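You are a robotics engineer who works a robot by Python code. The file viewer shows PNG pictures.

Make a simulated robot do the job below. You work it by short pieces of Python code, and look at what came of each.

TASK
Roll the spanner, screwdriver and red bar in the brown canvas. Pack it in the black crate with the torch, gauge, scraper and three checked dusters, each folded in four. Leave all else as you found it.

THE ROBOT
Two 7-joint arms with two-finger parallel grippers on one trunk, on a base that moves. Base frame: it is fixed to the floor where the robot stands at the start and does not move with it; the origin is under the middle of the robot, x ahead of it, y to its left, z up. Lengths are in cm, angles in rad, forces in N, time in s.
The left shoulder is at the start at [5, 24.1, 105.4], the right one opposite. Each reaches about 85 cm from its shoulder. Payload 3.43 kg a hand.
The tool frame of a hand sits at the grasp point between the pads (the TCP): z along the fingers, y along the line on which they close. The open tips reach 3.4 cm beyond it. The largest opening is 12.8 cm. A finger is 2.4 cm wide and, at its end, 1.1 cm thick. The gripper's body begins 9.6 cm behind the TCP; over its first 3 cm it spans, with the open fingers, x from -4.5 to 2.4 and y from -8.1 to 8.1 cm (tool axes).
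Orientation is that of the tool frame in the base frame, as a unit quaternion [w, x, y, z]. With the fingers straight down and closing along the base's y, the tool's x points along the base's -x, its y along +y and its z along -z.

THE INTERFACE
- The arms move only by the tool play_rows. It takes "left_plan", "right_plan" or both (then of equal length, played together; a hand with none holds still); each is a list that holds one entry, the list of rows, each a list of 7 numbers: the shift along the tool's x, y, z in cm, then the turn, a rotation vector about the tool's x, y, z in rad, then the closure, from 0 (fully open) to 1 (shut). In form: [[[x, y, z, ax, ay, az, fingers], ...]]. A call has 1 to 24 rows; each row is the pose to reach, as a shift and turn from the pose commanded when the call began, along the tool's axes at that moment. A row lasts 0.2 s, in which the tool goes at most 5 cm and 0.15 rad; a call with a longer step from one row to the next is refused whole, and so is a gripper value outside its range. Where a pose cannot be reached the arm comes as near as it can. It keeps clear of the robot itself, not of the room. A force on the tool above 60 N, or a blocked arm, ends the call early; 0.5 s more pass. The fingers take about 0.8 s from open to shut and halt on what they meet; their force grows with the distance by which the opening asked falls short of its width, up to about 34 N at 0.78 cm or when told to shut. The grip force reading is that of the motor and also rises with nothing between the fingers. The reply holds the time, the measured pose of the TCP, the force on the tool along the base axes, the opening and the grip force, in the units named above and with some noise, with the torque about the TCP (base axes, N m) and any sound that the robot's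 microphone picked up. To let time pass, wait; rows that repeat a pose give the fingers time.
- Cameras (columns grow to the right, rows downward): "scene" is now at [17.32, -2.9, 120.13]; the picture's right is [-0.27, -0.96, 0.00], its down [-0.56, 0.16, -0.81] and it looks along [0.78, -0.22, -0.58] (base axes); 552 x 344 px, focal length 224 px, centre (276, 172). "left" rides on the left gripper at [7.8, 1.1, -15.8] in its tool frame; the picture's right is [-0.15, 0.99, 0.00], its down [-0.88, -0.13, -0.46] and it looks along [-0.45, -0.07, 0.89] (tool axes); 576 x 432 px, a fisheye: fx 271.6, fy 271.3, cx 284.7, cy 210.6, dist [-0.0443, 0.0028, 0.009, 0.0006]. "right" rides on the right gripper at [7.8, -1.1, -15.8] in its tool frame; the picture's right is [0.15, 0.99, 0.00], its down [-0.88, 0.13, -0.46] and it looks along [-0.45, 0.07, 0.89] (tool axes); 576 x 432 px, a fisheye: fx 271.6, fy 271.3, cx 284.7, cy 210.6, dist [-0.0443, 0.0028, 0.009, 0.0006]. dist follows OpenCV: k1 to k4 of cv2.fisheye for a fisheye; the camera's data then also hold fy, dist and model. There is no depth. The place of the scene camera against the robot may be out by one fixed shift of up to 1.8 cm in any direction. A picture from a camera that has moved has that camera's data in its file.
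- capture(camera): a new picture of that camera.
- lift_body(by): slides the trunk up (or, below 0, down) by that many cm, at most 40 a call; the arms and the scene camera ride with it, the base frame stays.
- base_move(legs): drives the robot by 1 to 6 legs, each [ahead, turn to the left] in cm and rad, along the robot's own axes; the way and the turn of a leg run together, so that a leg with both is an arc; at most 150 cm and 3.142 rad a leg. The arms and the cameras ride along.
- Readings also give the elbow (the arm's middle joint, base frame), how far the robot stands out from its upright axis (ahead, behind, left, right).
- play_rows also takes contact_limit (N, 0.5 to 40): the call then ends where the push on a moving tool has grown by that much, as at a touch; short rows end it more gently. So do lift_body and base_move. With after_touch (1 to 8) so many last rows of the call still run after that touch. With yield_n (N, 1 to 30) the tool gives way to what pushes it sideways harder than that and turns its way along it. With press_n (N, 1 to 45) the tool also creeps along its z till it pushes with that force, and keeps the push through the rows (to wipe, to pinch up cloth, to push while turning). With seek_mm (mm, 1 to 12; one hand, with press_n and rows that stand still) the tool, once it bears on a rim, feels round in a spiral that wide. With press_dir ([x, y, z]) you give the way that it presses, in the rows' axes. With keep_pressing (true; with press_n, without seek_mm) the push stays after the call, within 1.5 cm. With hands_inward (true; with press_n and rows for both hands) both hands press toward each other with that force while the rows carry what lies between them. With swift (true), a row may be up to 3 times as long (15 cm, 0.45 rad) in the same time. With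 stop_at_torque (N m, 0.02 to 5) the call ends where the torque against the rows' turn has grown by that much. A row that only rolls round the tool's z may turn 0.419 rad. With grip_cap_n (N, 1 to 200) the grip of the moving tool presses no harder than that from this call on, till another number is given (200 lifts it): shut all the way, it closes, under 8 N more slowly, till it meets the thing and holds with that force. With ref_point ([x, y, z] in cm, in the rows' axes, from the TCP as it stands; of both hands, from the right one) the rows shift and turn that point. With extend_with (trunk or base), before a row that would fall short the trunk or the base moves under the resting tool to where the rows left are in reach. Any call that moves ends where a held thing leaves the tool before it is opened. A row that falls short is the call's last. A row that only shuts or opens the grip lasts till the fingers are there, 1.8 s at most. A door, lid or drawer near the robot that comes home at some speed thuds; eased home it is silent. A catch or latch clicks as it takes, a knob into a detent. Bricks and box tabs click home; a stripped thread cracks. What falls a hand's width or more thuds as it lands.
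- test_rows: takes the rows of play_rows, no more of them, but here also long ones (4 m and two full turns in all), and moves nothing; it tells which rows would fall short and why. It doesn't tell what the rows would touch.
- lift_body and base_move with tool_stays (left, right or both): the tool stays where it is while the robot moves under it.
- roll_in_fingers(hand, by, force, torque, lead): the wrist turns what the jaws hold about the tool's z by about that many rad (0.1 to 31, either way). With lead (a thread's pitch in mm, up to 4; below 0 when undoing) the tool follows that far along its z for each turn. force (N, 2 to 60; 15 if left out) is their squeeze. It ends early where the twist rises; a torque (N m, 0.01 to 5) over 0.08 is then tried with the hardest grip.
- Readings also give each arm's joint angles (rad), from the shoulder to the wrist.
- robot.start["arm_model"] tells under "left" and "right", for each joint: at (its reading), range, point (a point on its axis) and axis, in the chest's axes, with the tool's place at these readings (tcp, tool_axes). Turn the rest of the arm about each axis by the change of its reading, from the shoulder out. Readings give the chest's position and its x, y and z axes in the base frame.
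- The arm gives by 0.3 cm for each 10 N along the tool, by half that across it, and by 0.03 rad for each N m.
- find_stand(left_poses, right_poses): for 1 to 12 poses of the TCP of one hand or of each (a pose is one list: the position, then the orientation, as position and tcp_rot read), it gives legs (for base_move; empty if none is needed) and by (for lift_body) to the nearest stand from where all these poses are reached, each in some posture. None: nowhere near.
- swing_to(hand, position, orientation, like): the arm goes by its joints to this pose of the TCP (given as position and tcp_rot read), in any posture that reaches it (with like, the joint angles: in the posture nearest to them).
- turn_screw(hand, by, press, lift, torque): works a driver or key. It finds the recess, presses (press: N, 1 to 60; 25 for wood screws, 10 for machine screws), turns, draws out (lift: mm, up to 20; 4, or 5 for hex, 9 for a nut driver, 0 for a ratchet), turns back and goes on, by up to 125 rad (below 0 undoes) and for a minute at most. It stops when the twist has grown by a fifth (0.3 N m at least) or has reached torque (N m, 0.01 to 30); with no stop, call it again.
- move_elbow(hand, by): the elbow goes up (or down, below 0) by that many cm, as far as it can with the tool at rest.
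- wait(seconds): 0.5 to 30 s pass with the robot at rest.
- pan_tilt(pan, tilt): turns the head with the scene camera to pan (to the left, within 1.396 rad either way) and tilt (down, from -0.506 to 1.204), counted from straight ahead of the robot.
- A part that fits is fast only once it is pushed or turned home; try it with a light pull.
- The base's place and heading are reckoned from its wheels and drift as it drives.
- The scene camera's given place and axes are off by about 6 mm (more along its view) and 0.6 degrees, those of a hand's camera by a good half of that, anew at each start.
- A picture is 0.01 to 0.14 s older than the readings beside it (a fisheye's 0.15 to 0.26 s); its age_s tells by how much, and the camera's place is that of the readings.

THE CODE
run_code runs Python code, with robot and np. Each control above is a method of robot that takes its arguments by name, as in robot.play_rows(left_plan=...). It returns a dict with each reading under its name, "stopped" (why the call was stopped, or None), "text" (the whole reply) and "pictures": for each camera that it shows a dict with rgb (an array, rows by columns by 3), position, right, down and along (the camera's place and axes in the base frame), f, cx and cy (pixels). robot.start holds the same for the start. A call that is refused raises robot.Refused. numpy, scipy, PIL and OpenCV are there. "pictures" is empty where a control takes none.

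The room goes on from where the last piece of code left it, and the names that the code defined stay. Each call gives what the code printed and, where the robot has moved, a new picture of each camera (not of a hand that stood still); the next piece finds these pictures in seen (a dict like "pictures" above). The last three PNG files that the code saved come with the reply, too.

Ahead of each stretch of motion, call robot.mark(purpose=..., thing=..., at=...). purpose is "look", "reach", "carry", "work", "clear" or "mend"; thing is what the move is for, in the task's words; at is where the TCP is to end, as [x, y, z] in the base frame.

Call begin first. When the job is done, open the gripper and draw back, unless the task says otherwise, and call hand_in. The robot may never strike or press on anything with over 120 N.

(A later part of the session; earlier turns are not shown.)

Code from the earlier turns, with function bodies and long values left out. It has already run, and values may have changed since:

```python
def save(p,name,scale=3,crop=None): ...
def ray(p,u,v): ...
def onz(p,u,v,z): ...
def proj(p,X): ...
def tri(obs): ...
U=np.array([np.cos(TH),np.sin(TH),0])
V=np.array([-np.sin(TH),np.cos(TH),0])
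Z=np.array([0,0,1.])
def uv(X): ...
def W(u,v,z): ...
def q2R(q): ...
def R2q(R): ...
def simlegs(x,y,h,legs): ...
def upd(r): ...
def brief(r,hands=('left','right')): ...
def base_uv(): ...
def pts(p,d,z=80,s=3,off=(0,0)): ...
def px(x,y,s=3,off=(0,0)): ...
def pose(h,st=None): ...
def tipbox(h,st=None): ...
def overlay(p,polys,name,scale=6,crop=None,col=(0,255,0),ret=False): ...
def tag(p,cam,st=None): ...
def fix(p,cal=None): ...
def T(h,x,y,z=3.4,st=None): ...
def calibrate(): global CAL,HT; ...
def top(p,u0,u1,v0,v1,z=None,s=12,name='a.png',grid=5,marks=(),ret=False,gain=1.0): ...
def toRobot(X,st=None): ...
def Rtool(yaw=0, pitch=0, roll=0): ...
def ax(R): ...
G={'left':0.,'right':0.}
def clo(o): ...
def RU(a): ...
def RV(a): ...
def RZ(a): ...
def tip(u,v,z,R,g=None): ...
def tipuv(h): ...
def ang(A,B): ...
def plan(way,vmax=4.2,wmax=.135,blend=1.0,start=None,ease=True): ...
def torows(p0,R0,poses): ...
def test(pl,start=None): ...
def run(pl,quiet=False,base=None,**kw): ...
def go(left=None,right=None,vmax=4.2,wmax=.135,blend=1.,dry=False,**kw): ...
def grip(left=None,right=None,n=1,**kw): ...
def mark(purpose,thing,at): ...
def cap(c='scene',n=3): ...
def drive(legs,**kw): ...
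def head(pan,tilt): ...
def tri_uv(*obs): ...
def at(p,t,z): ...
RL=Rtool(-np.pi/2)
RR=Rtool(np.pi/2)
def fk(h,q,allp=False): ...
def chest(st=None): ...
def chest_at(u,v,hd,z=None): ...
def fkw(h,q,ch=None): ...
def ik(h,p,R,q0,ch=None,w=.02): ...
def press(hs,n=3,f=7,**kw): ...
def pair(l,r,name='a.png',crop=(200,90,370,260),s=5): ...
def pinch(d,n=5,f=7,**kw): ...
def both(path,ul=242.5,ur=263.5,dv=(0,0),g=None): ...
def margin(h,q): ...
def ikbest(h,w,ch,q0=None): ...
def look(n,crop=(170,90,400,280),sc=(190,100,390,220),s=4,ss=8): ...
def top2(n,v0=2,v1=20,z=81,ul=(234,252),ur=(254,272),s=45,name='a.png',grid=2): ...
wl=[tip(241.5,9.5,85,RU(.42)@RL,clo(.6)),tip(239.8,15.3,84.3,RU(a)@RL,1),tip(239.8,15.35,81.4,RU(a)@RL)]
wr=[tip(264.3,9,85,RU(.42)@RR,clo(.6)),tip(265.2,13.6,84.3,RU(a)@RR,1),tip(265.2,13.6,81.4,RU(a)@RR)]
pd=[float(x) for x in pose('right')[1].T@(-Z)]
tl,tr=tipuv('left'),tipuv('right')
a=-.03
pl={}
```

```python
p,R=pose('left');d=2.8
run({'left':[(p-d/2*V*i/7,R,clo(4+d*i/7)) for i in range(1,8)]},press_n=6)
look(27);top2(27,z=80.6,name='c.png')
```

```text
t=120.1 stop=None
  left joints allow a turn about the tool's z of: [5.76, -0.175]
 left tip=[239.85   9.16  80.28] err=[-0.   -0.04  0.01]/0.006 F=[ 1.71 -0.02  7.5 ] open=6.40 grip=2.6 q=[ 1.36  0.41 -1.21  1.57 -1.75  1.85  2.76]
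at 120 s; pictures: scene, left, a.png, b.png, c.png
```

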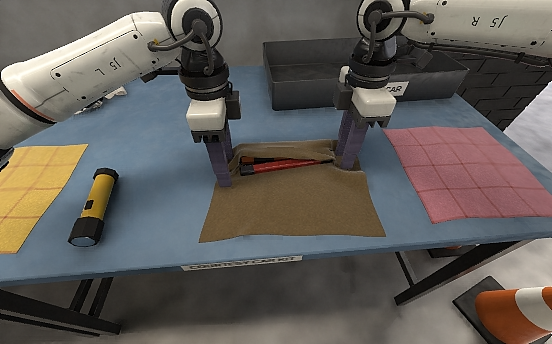

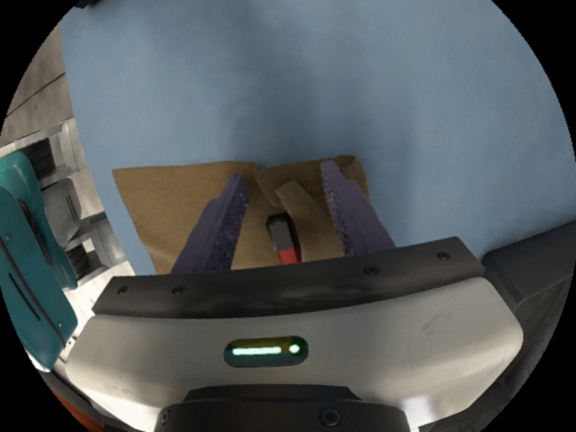

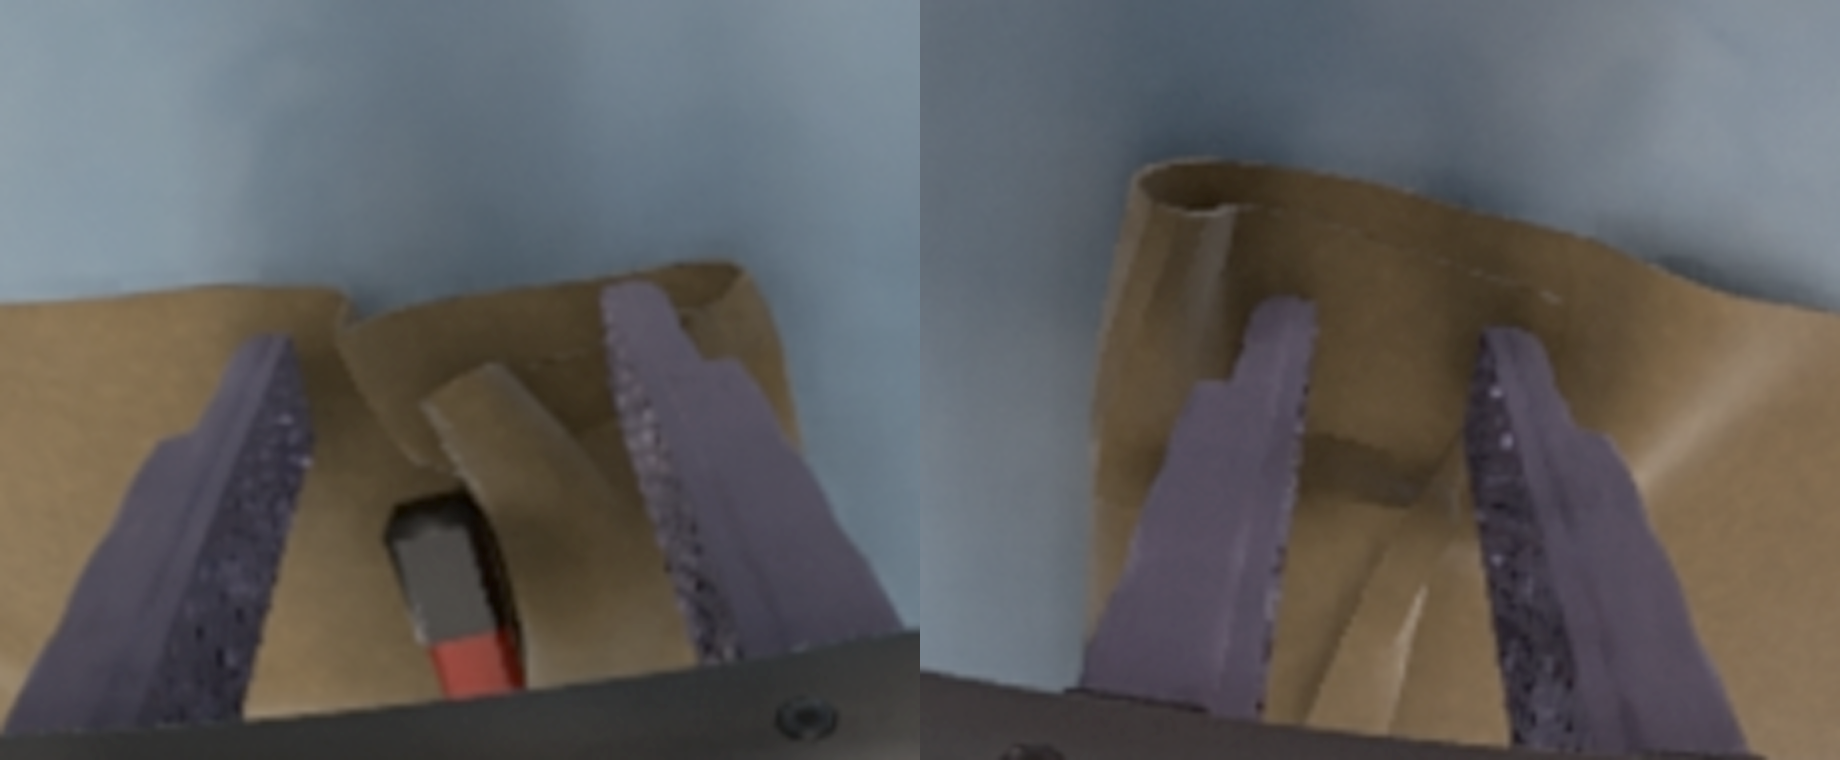

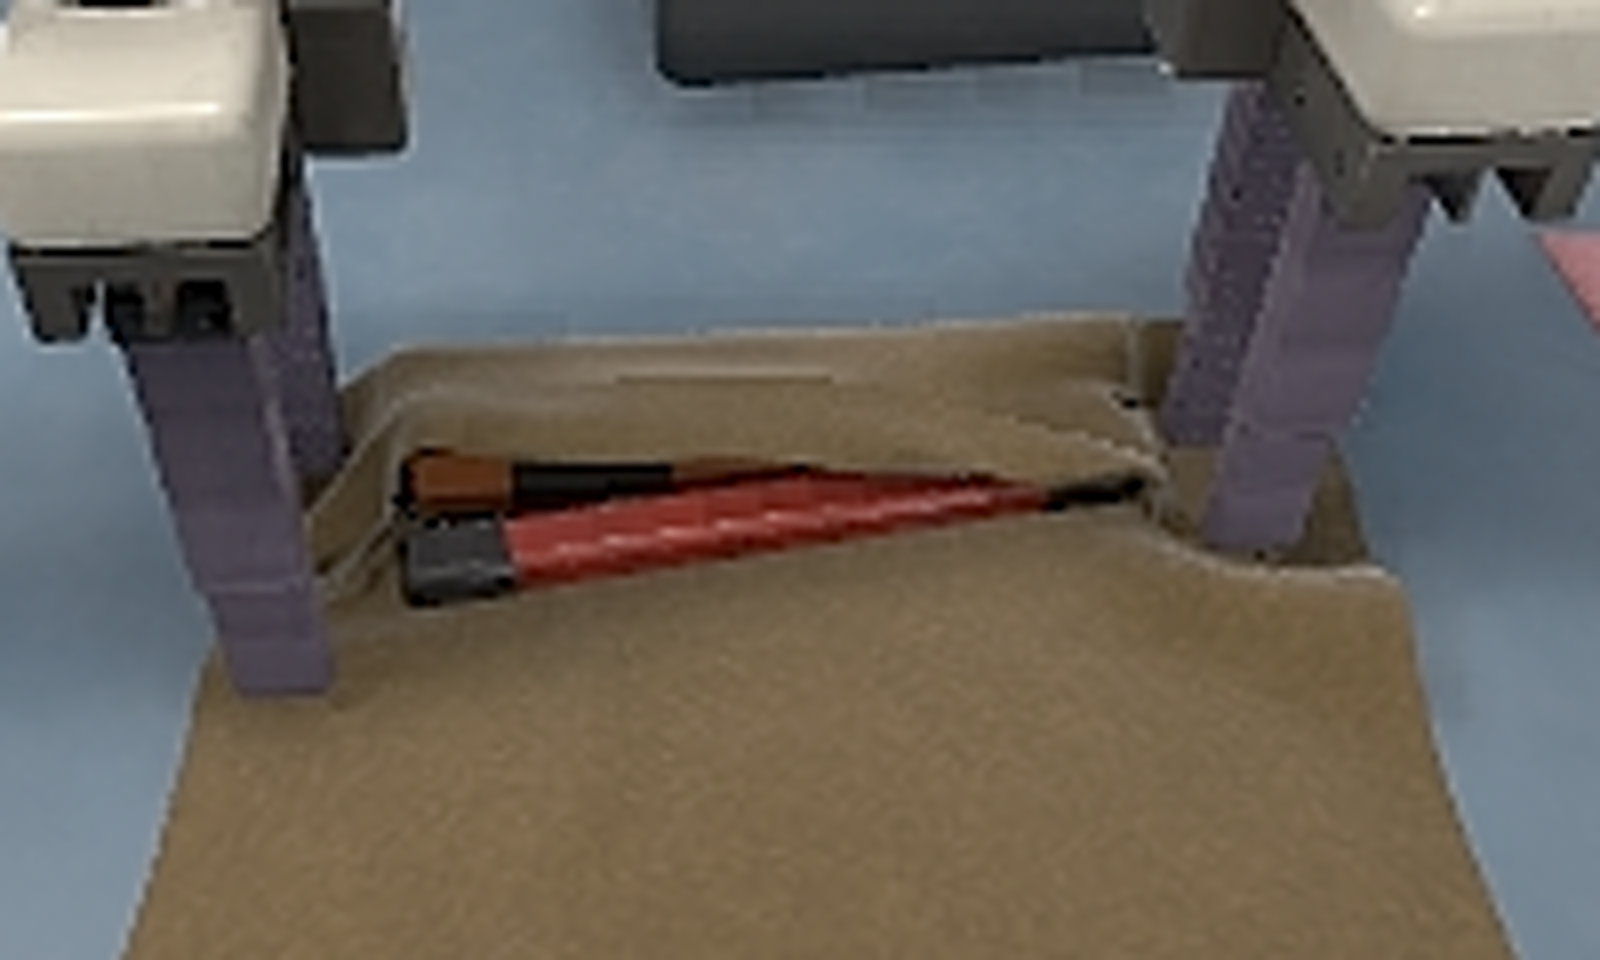

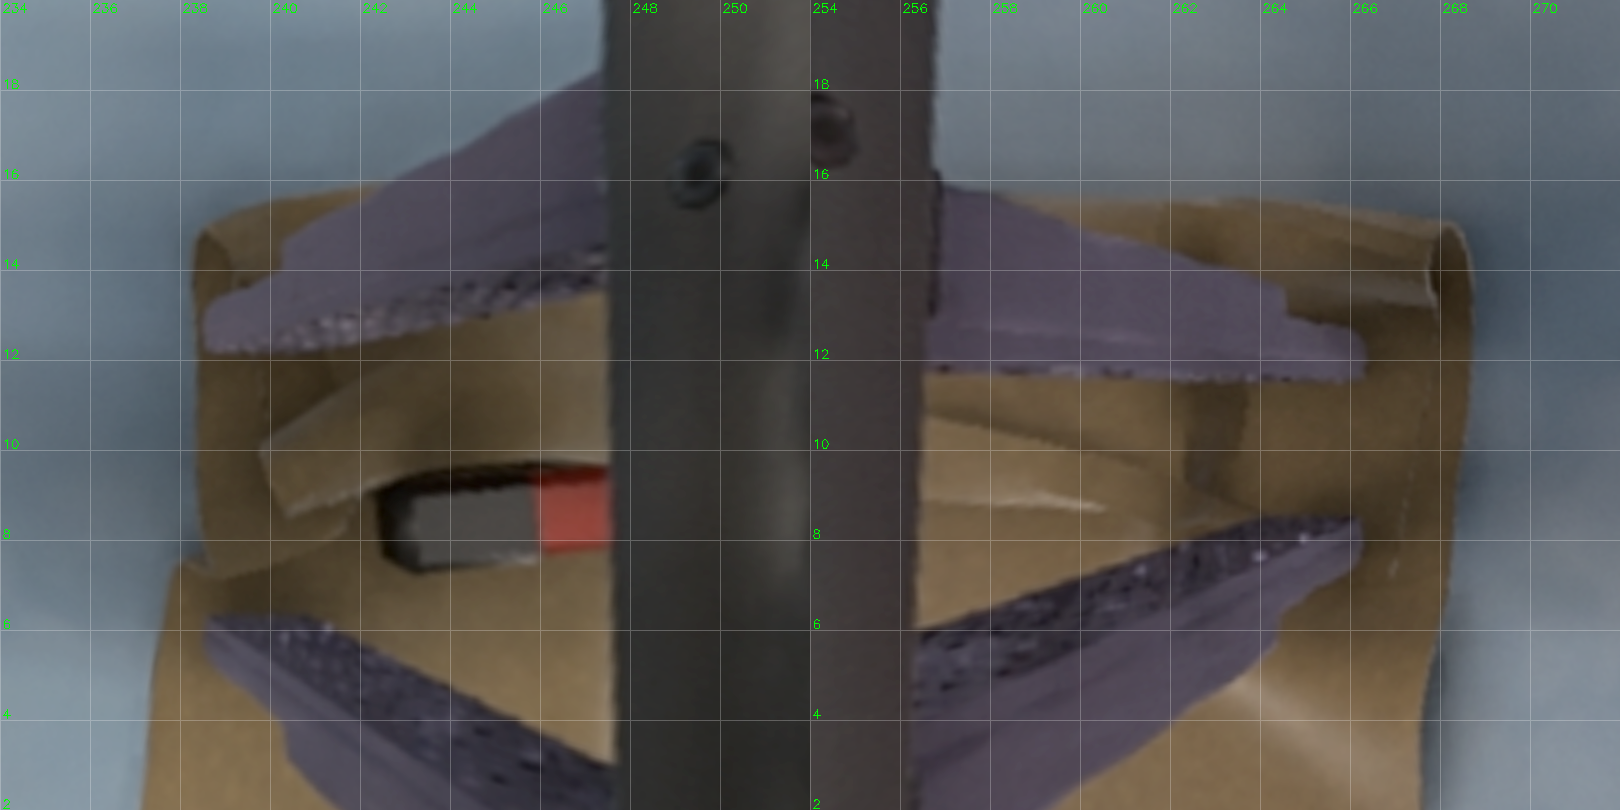

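```python
RA=Rtool(np.pi)
tl,tr=tipuv('left'),tipuv('right')
mark('reach','the brown canvas',W(252.5,-7,83.6))
wl=[tip(tl[0]-.3,tl[1],85.5,RL,G['left']),tip(240,0,87,Rtool(np.pi+.7),clo(4)),tip(240.5,-7,85,RA,clo(3.2))]
wr=[tip(tr[0]+.3,tr[1],85.5,RR,G['right']),tip(265,0,87,Rtool(np.pi-.7),clo(3.2)),tip(264.5,-7,85,RA,clo(3.2))]
r=go(left=wl,right=wr,dry=True)
if 'every row' in r['text']:
    go(left=wl,right=wr,vmax=[2.5,4,4],blend=.7)
    look(28);top2(28,-12,20,z=80.15,s=28,name='c.png',ul=(230,254),ur=(251,275))
```

```text
15 rows; every row is in reach
t=124.2 stop=None
  left joints allow a turn about the tool's z of: [4.712, -1.222]
  right joints allow a turn about the tool's z of: [1.745, -4.363]
 left tip=[240.58  -7.03  84.87] err=[ 0.07  0.   -0.13]/0.011 F=[0.19 0.07 1.4 ] open=3.16 grip=0.1 q=[ 1.58  0.51 -1.34  2.16 -1.42  1.76  1.77]
 right tip=[264.51  -7.09  84.85] err=[ 0.01 -0.07 -0.15]/0.006 F=[-2.68  3.6  -0.3 ] open=3.28 grip=0.0 q=[ 1.83  0.81 -1.61  2.2  -1.33  1.59  1.3 ]
at 124 s; pictures: scene, right, left, a.png, b.png, c.png
```

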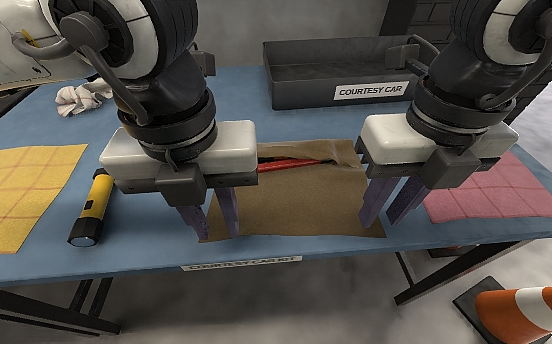

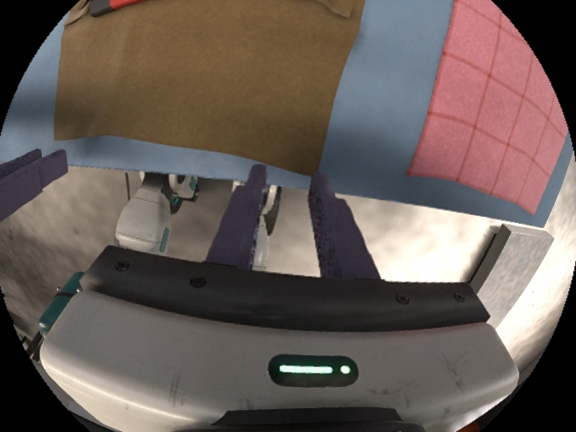

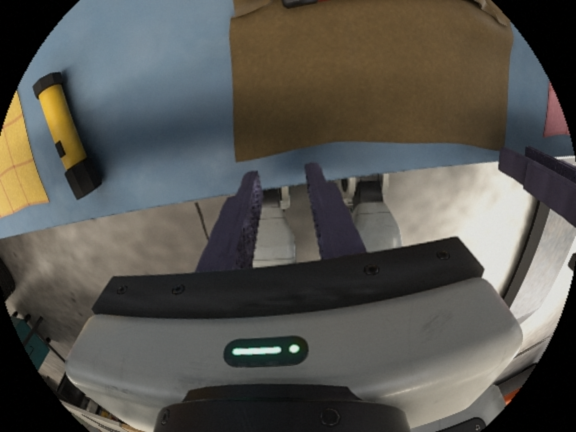

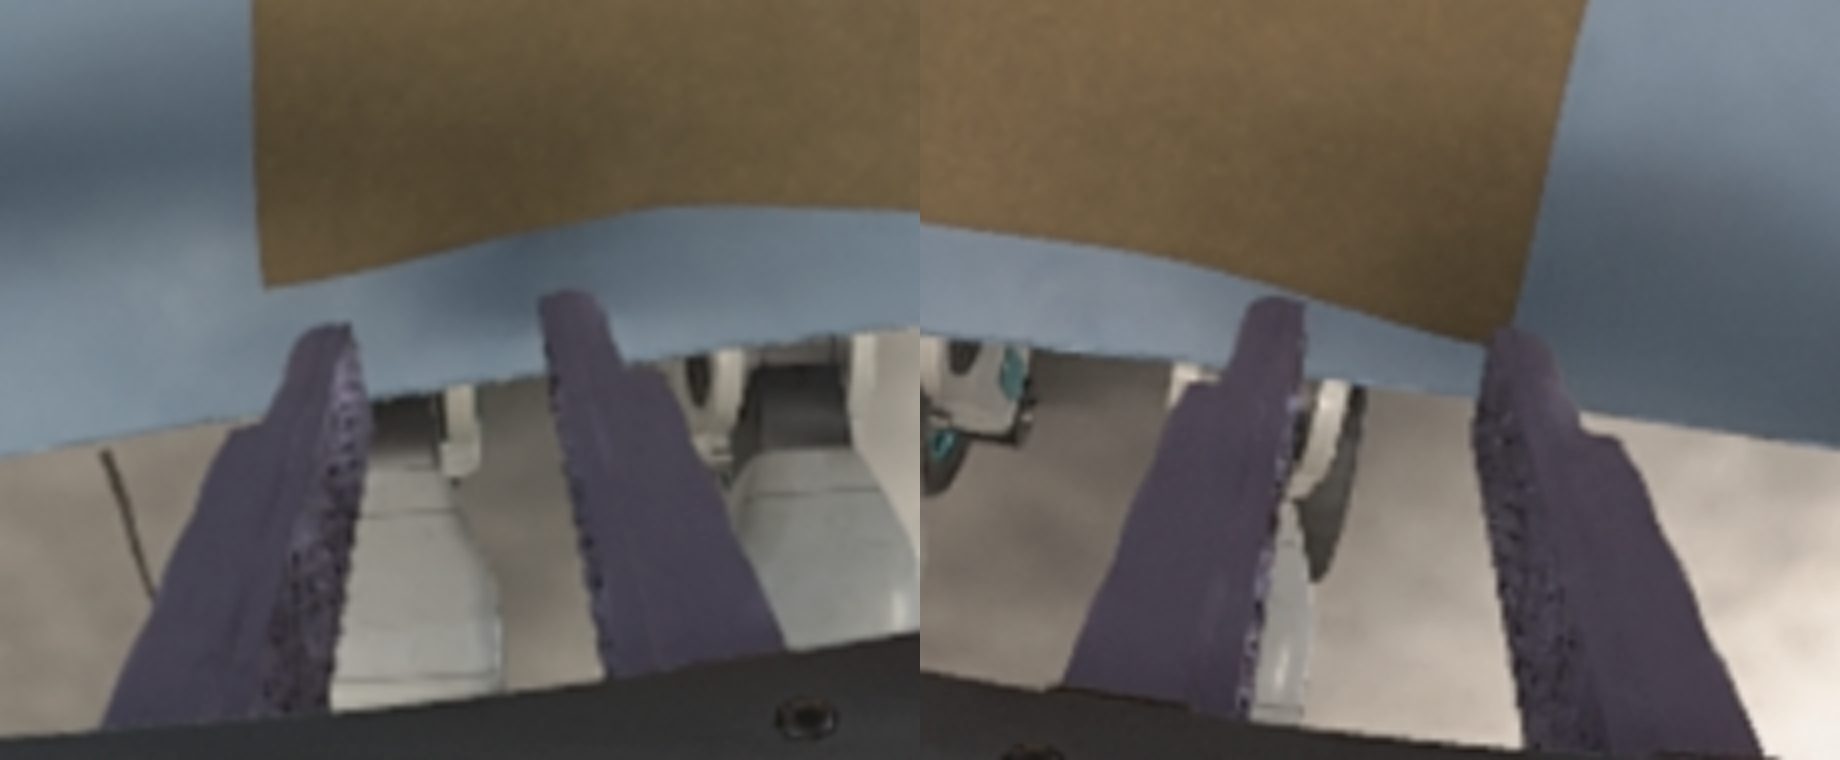

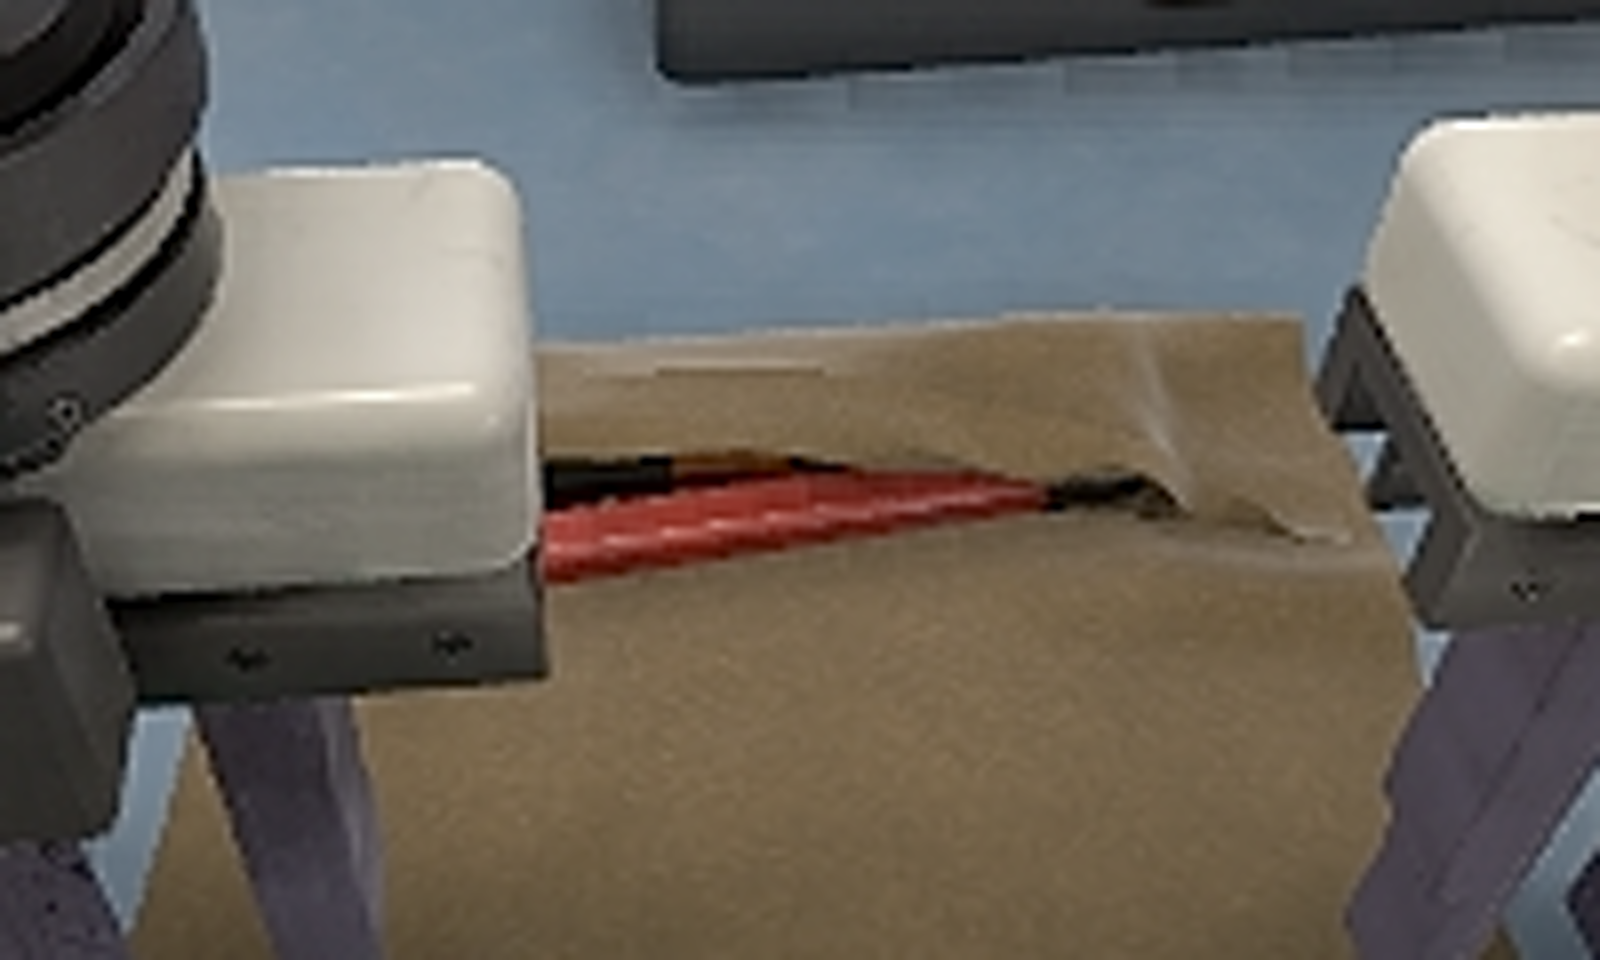

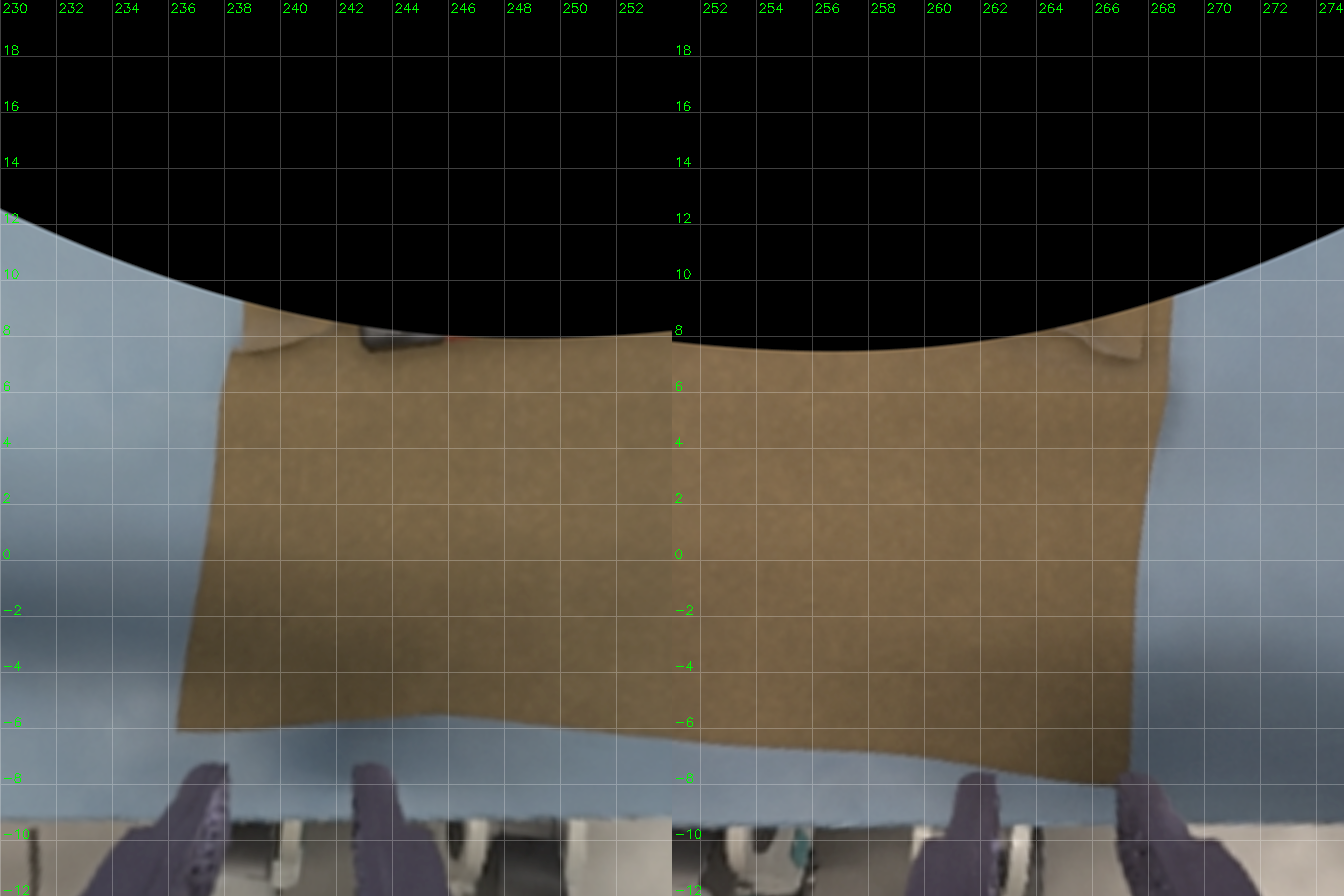

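```python
def pinch(d,n=7,f=7,pre=3,**kw):
    pl={}
    for h,s in d.items():
        p,R=pose(h);g0=G[h]
        pl[h]=[(p,R,g0)]*pre+[(p+np.asarray(s)*min(1,i/n),R,g0+(1-g0)*min(1,i/n)) for i in range(1,n+3)]
    return run(pl,press_n=f,**kw)
Rl=RZ(.05)@RA;Rr=RZ(-.13)@RA
go(left=[tip(240.4,-5.6,82,Rl),tip(240.4,-5.6,80.4,Rl)],right=[tip(263.6,-7.3,82,Rr),tip(263.6,-7.3,80.4,Rr)],vmax=2,blend=.5)
mark('work','the brown canvas',W(252.5,18,86))
pinch({'left':1.5*RZ(.05)@U,'right':-1.5*RZ(-.13)@U},grip_cap_n=30)
look(29,sc=(170,130,420,260),ss=6)
```

```text
t=125.5 stop=None
  left joints allow a turn about the tool's z of: [4.712, -1.222]
  right joints allow a turn about the tool's z of: [1.571, -4.363]
 left tip=[240.39  -5.64  80.31] err=[-0.01 -0.03 -0.09]/0.004 F=[1.53 0.77 0.6 ] open=3.16 grip=0.2 q=[ 1.5   0.52 -1.42  2.14 -1.55  1.7   1.76]
 right tip=[263.64  -7.26  80.36] err=[ 0.04  0.04 -0.04]/0.003 F=[-2.37  0.1   2.1 ] open=3.28 grip=0.0 q=[ 1.75  0.78 -1.68  2.23 -1.46  1.51  1.48]
t=128.0 stop=None
  left_mean force: [-0.61, 0.24, 7.68]
  right_mean force: [-0.09, 1.9, 7.3]
  left joints allow a turn about the tool's z of: [4.712, -1.222]
  right joints allow a turn about the tool's z of: [1.396, -4.538]
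 left tip=[241.76  -5.55  80.15] err=[-0.12 -0.   -0.16]/0.007 F=[-0.41 -0.04  5.8 ] open=0.20 grip=33.6 q=[ 1.5   0.48 -1.43  2.11 -1.57  1.7   1.78]
 right tip=[262.19  -7.03  80.15] err=[ 0.03  0.01 -0.21]/0.008 F=[-0.71  1.97  8.4 ] open=0.20 grip=33.9 q=[ 1.74  0.73 -1.67  2.22 -1.48  1.5   1.51]
at 128 s; pictures: scene, right, left, a.png, b.png
```

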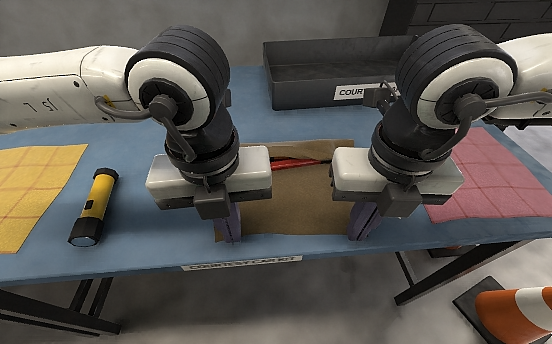

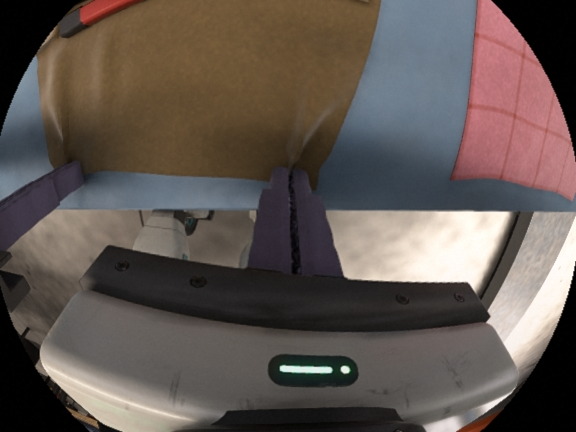

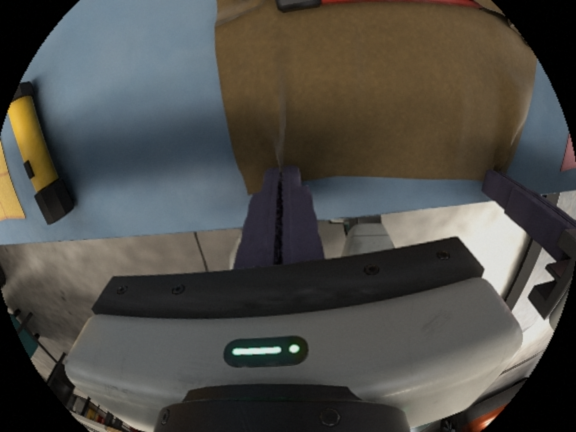

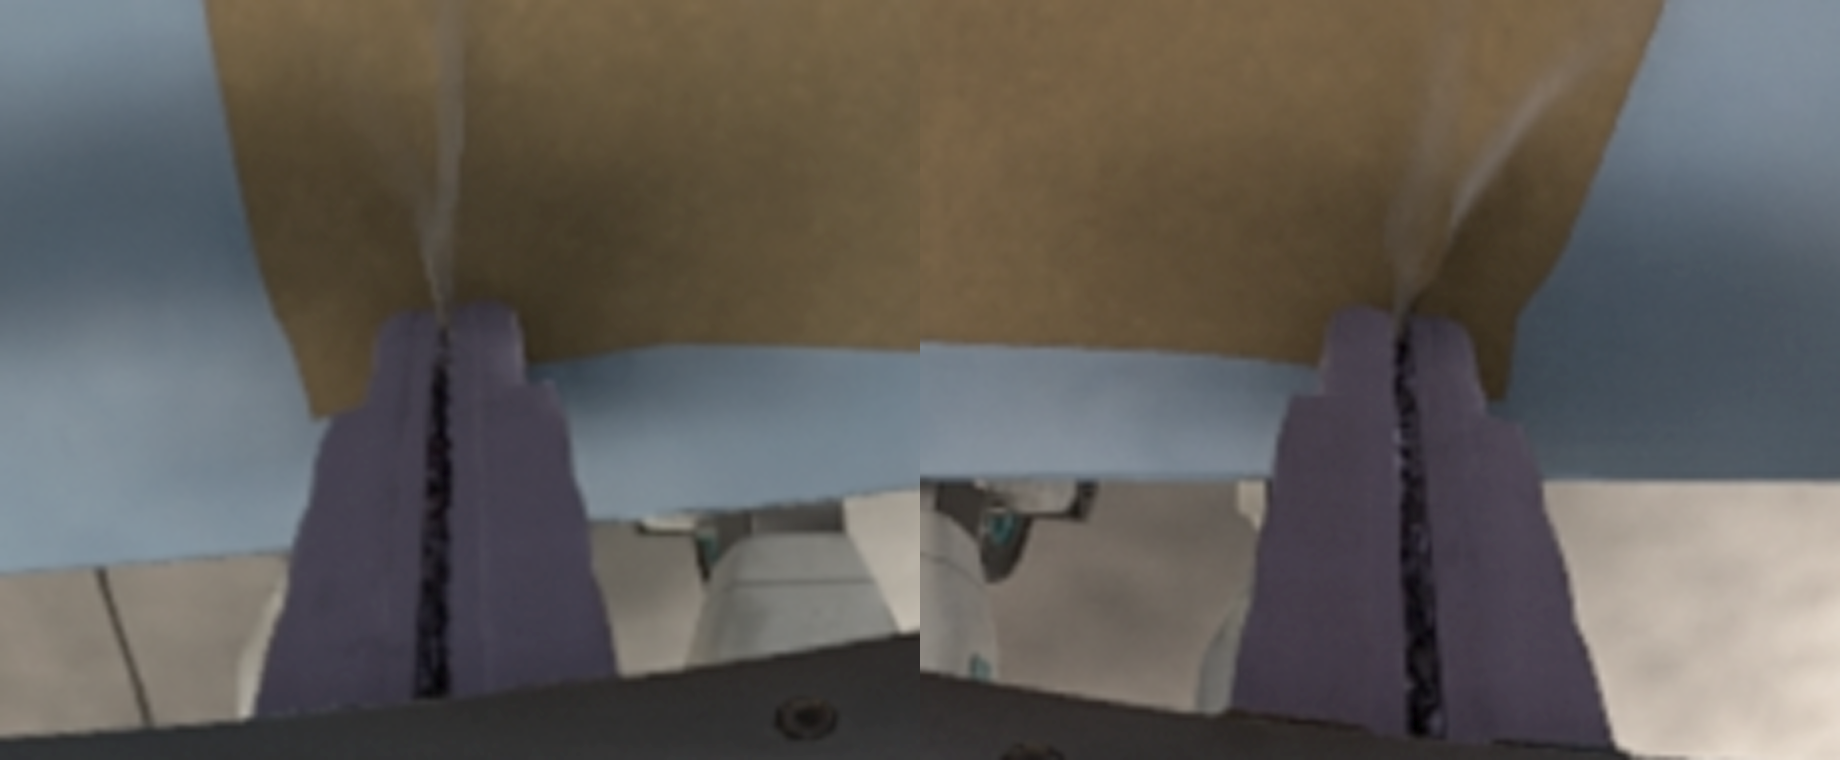

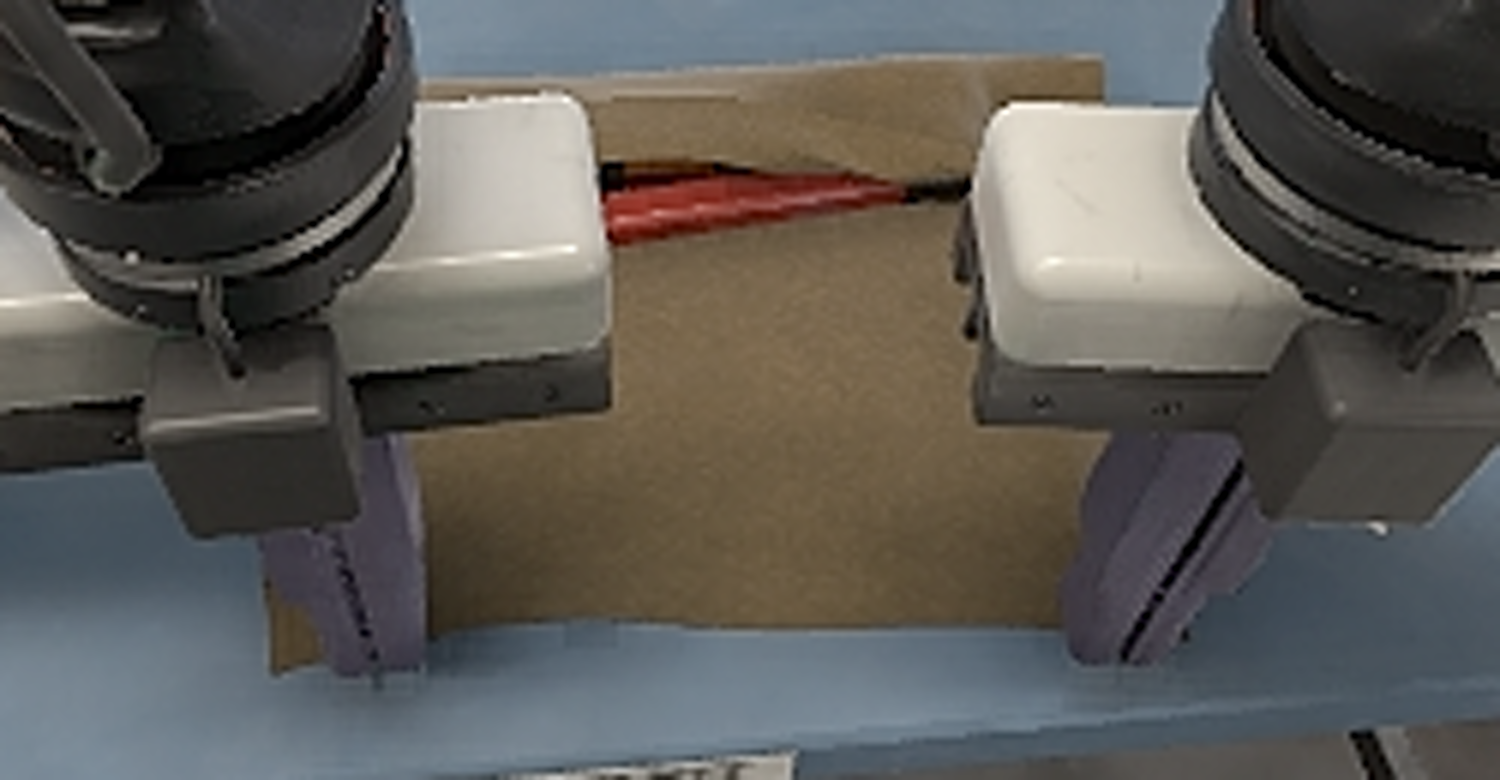

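```python
go(left=[tip(241.9,-4.8,83.4,RA),tip(242.2,-1.8,87.8,RA),tip(242.4,3,91,RU(-.05)@RA)],right=[tip(262.1,-6.2,83.8,RA),tip(262.3,-2.6,89,RA),tip(262.5,3.5,92.5,RU(-.05)@RA)],vmax=2.2)
drive([[8,0]])
print(tipuv('left'),tipuv('right'))
look(30,crop=(120,60,460,330),s=2.6,sc=(150,60,430,240),ss=5)
wl=[tip(243.6,14.3,86.7,RU(-.25)@RZ(.1)@RA),tip(243.8,16,83.7,RU(-.4)@RZ(.15)@RA),tip(243.8,16.5,81.6,RU(-.5)@RZ(.15)@RA)]
wr=[tip(263.3,17.3,88,RU(-.2)@RZ(.1)@RA),tip(263.3,20.2,84.2,RU(-.3)@RZ(.15)@RA),tip(263.3,21,81.5,RU(-.35)@RZ(.15)@RA)]
r=go(left=wl,right=wr,dry=True)
```

```text
t=130.5 stop=None
  left joints allow a turn about the tool's z of: [4.363, -2.094]
  right joints allow a turn about the tool's z of: [2.094, -4.014]
 left tip=[242.49   3.06  90.76] err=[ 0.09  0.08 -0.25]/0.005 F=[1.09 0.5  0.1 ] open=0.20 grip=33.9 q=[ 1.79  0.41 -1.45  1.66 -1.29  1.76  1.39]
 right tip=[262.49   3.55  92.22] err=[-0.03  0.06 -0.28]/0.006 F=[-3.28 -0.34  0.3 ] open=0.20 grip=33.9 q=[ 1.88  0.54 -1.54  1.63 -1.25  1.77  1.02]
t=132.0 stop=None
base [246.27 -31.71   1.47] [56.0, 28.0, 41.0, 44.0]
[243.36  11.08  90.73] [263.38  11.51  92.22]
6 rows; every row is in reach
at 132 s; pictures: scene, right, left, a.png, b.png
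```

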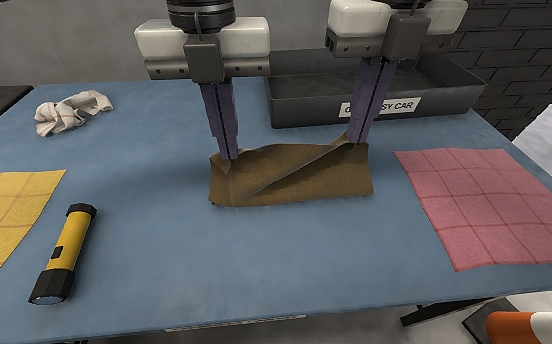

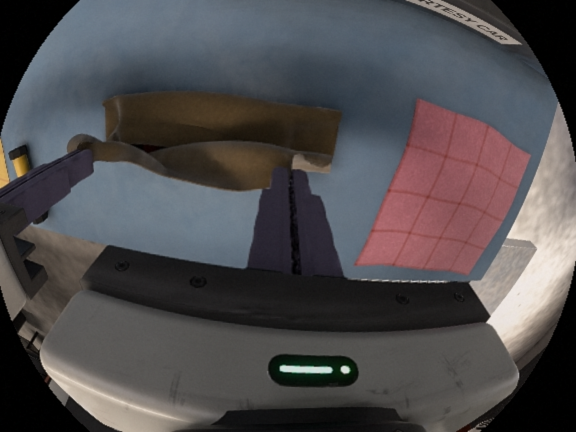

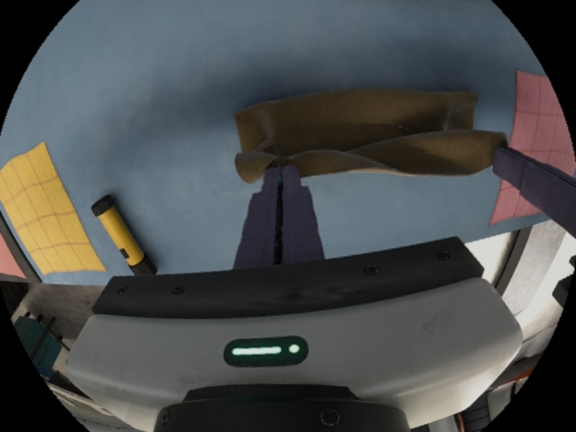

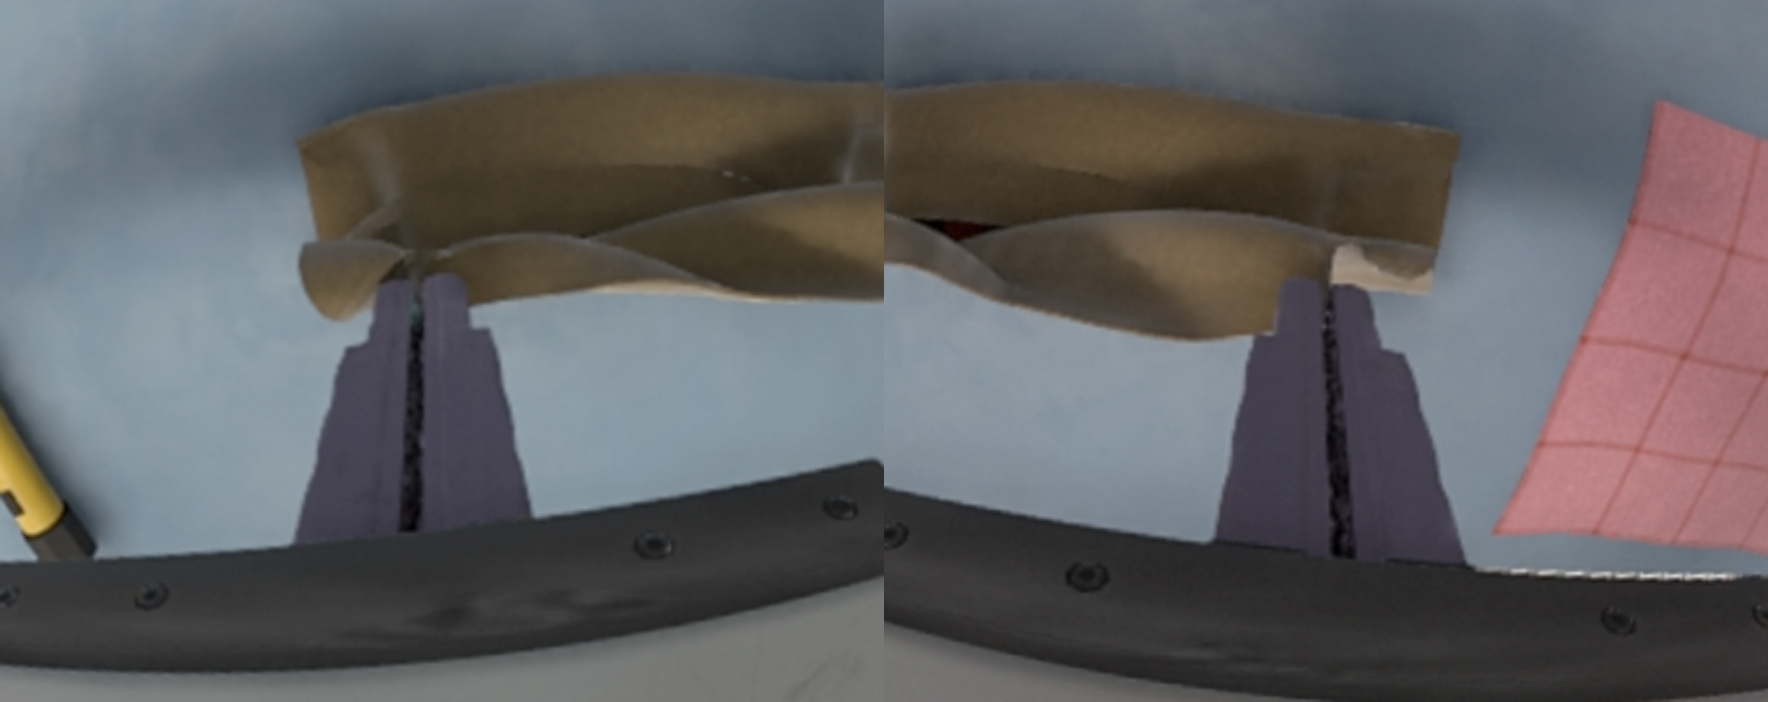

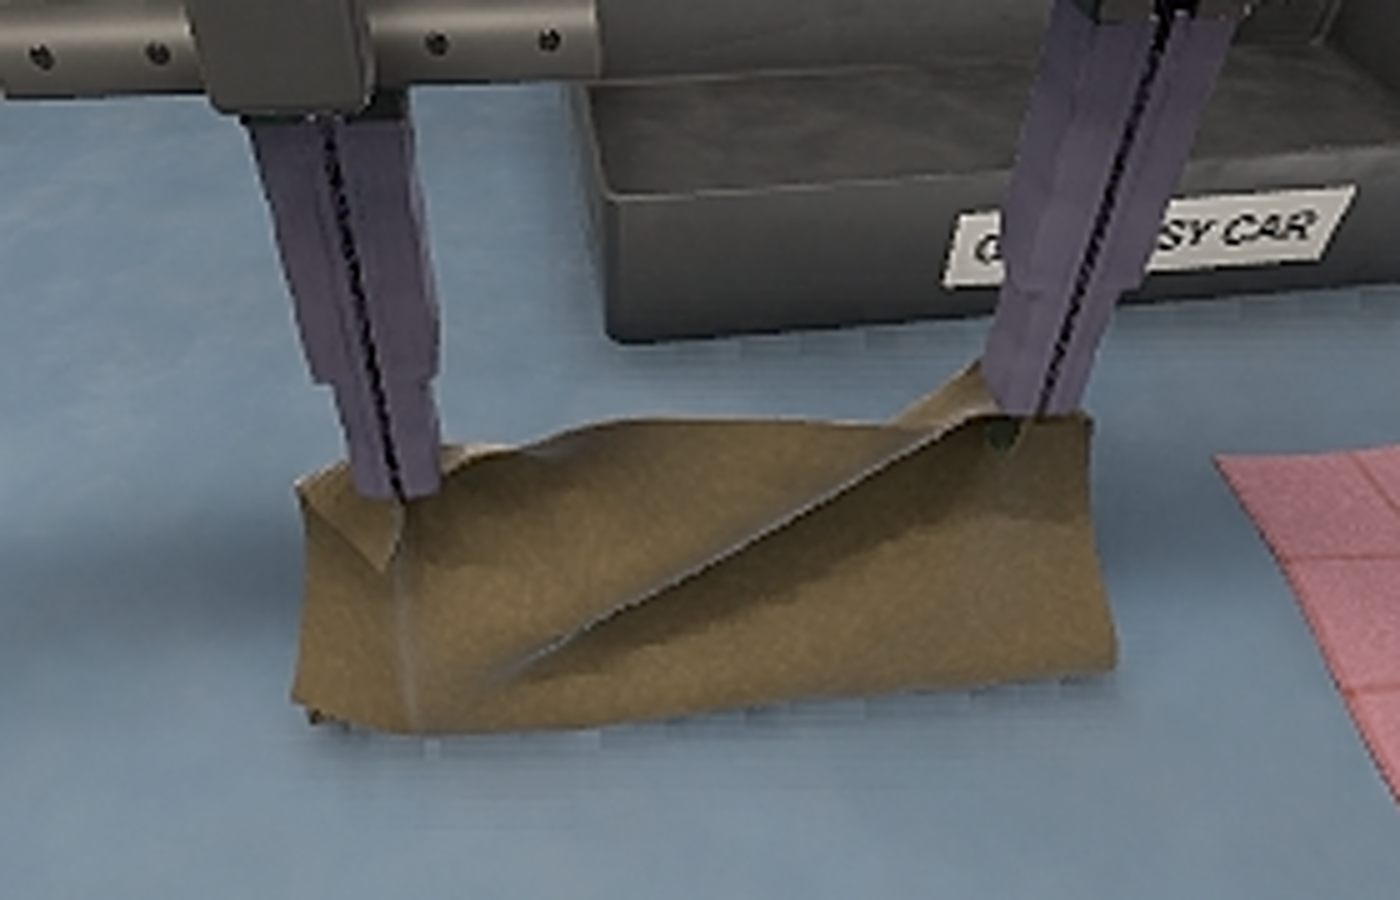

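```python
wl=[tip(241.6,13.6,86.8,RU(-.25)@RZ(.1)@RA),tip(240.8,15.2,83.9,RU(-.4)@RZ(.15)@RA),tip(240.6,15.8,82,RU(-.5)@RZ(.15)@RA)]
wr=[tip(261.4,15.7,88.2,RU(-.2)@RZ(.1)@RA),tip(260.6,18.4,84.4,RU(-.33)@RZ(.15)@RA),tip(260.4,19.4,81.8,RU(-.42)@RZ(.15)@RA)]
r=go(left=wl,right=wr,dry=True)
if 'every row' in r['text']:
    go(left=wl,right=wr,vmax=1.6,wmax=.08)
    look(31,crop=(120,60,460,330),s=2.6,sc=(170,110,410,240),ss=7)
```

```text
6 rows; every row is in reach
t=135.1 stop=None
  left joints allow a turn about the tool's z of: [4.014, -2.094]
  right joints allow a turn about the tool's z of: [2.618, -3.316]
 left tip=[240.63  15.8   82.01] err=[ 0.03 -0.01  0.02]/0.005 F=[1.63 1.97 0.7 ] open=0.20 grip=34.1 q=[ 1.6   0.24 -1.61  0.97 -1.15  1.89  1.03]
 right tip=[260.43  19.41  81.8 ] err=[ 0.04  0.01 -0.  ]/0.005 F=[-1.48  2.34  0.4 ] open=0.20 grip=34.0 q=[ 1.62 -0.04 -1.66  0.47 -1.29  1.95  0.29]
at 135 s; pictures: scene, right, left, a.png, b.png
```

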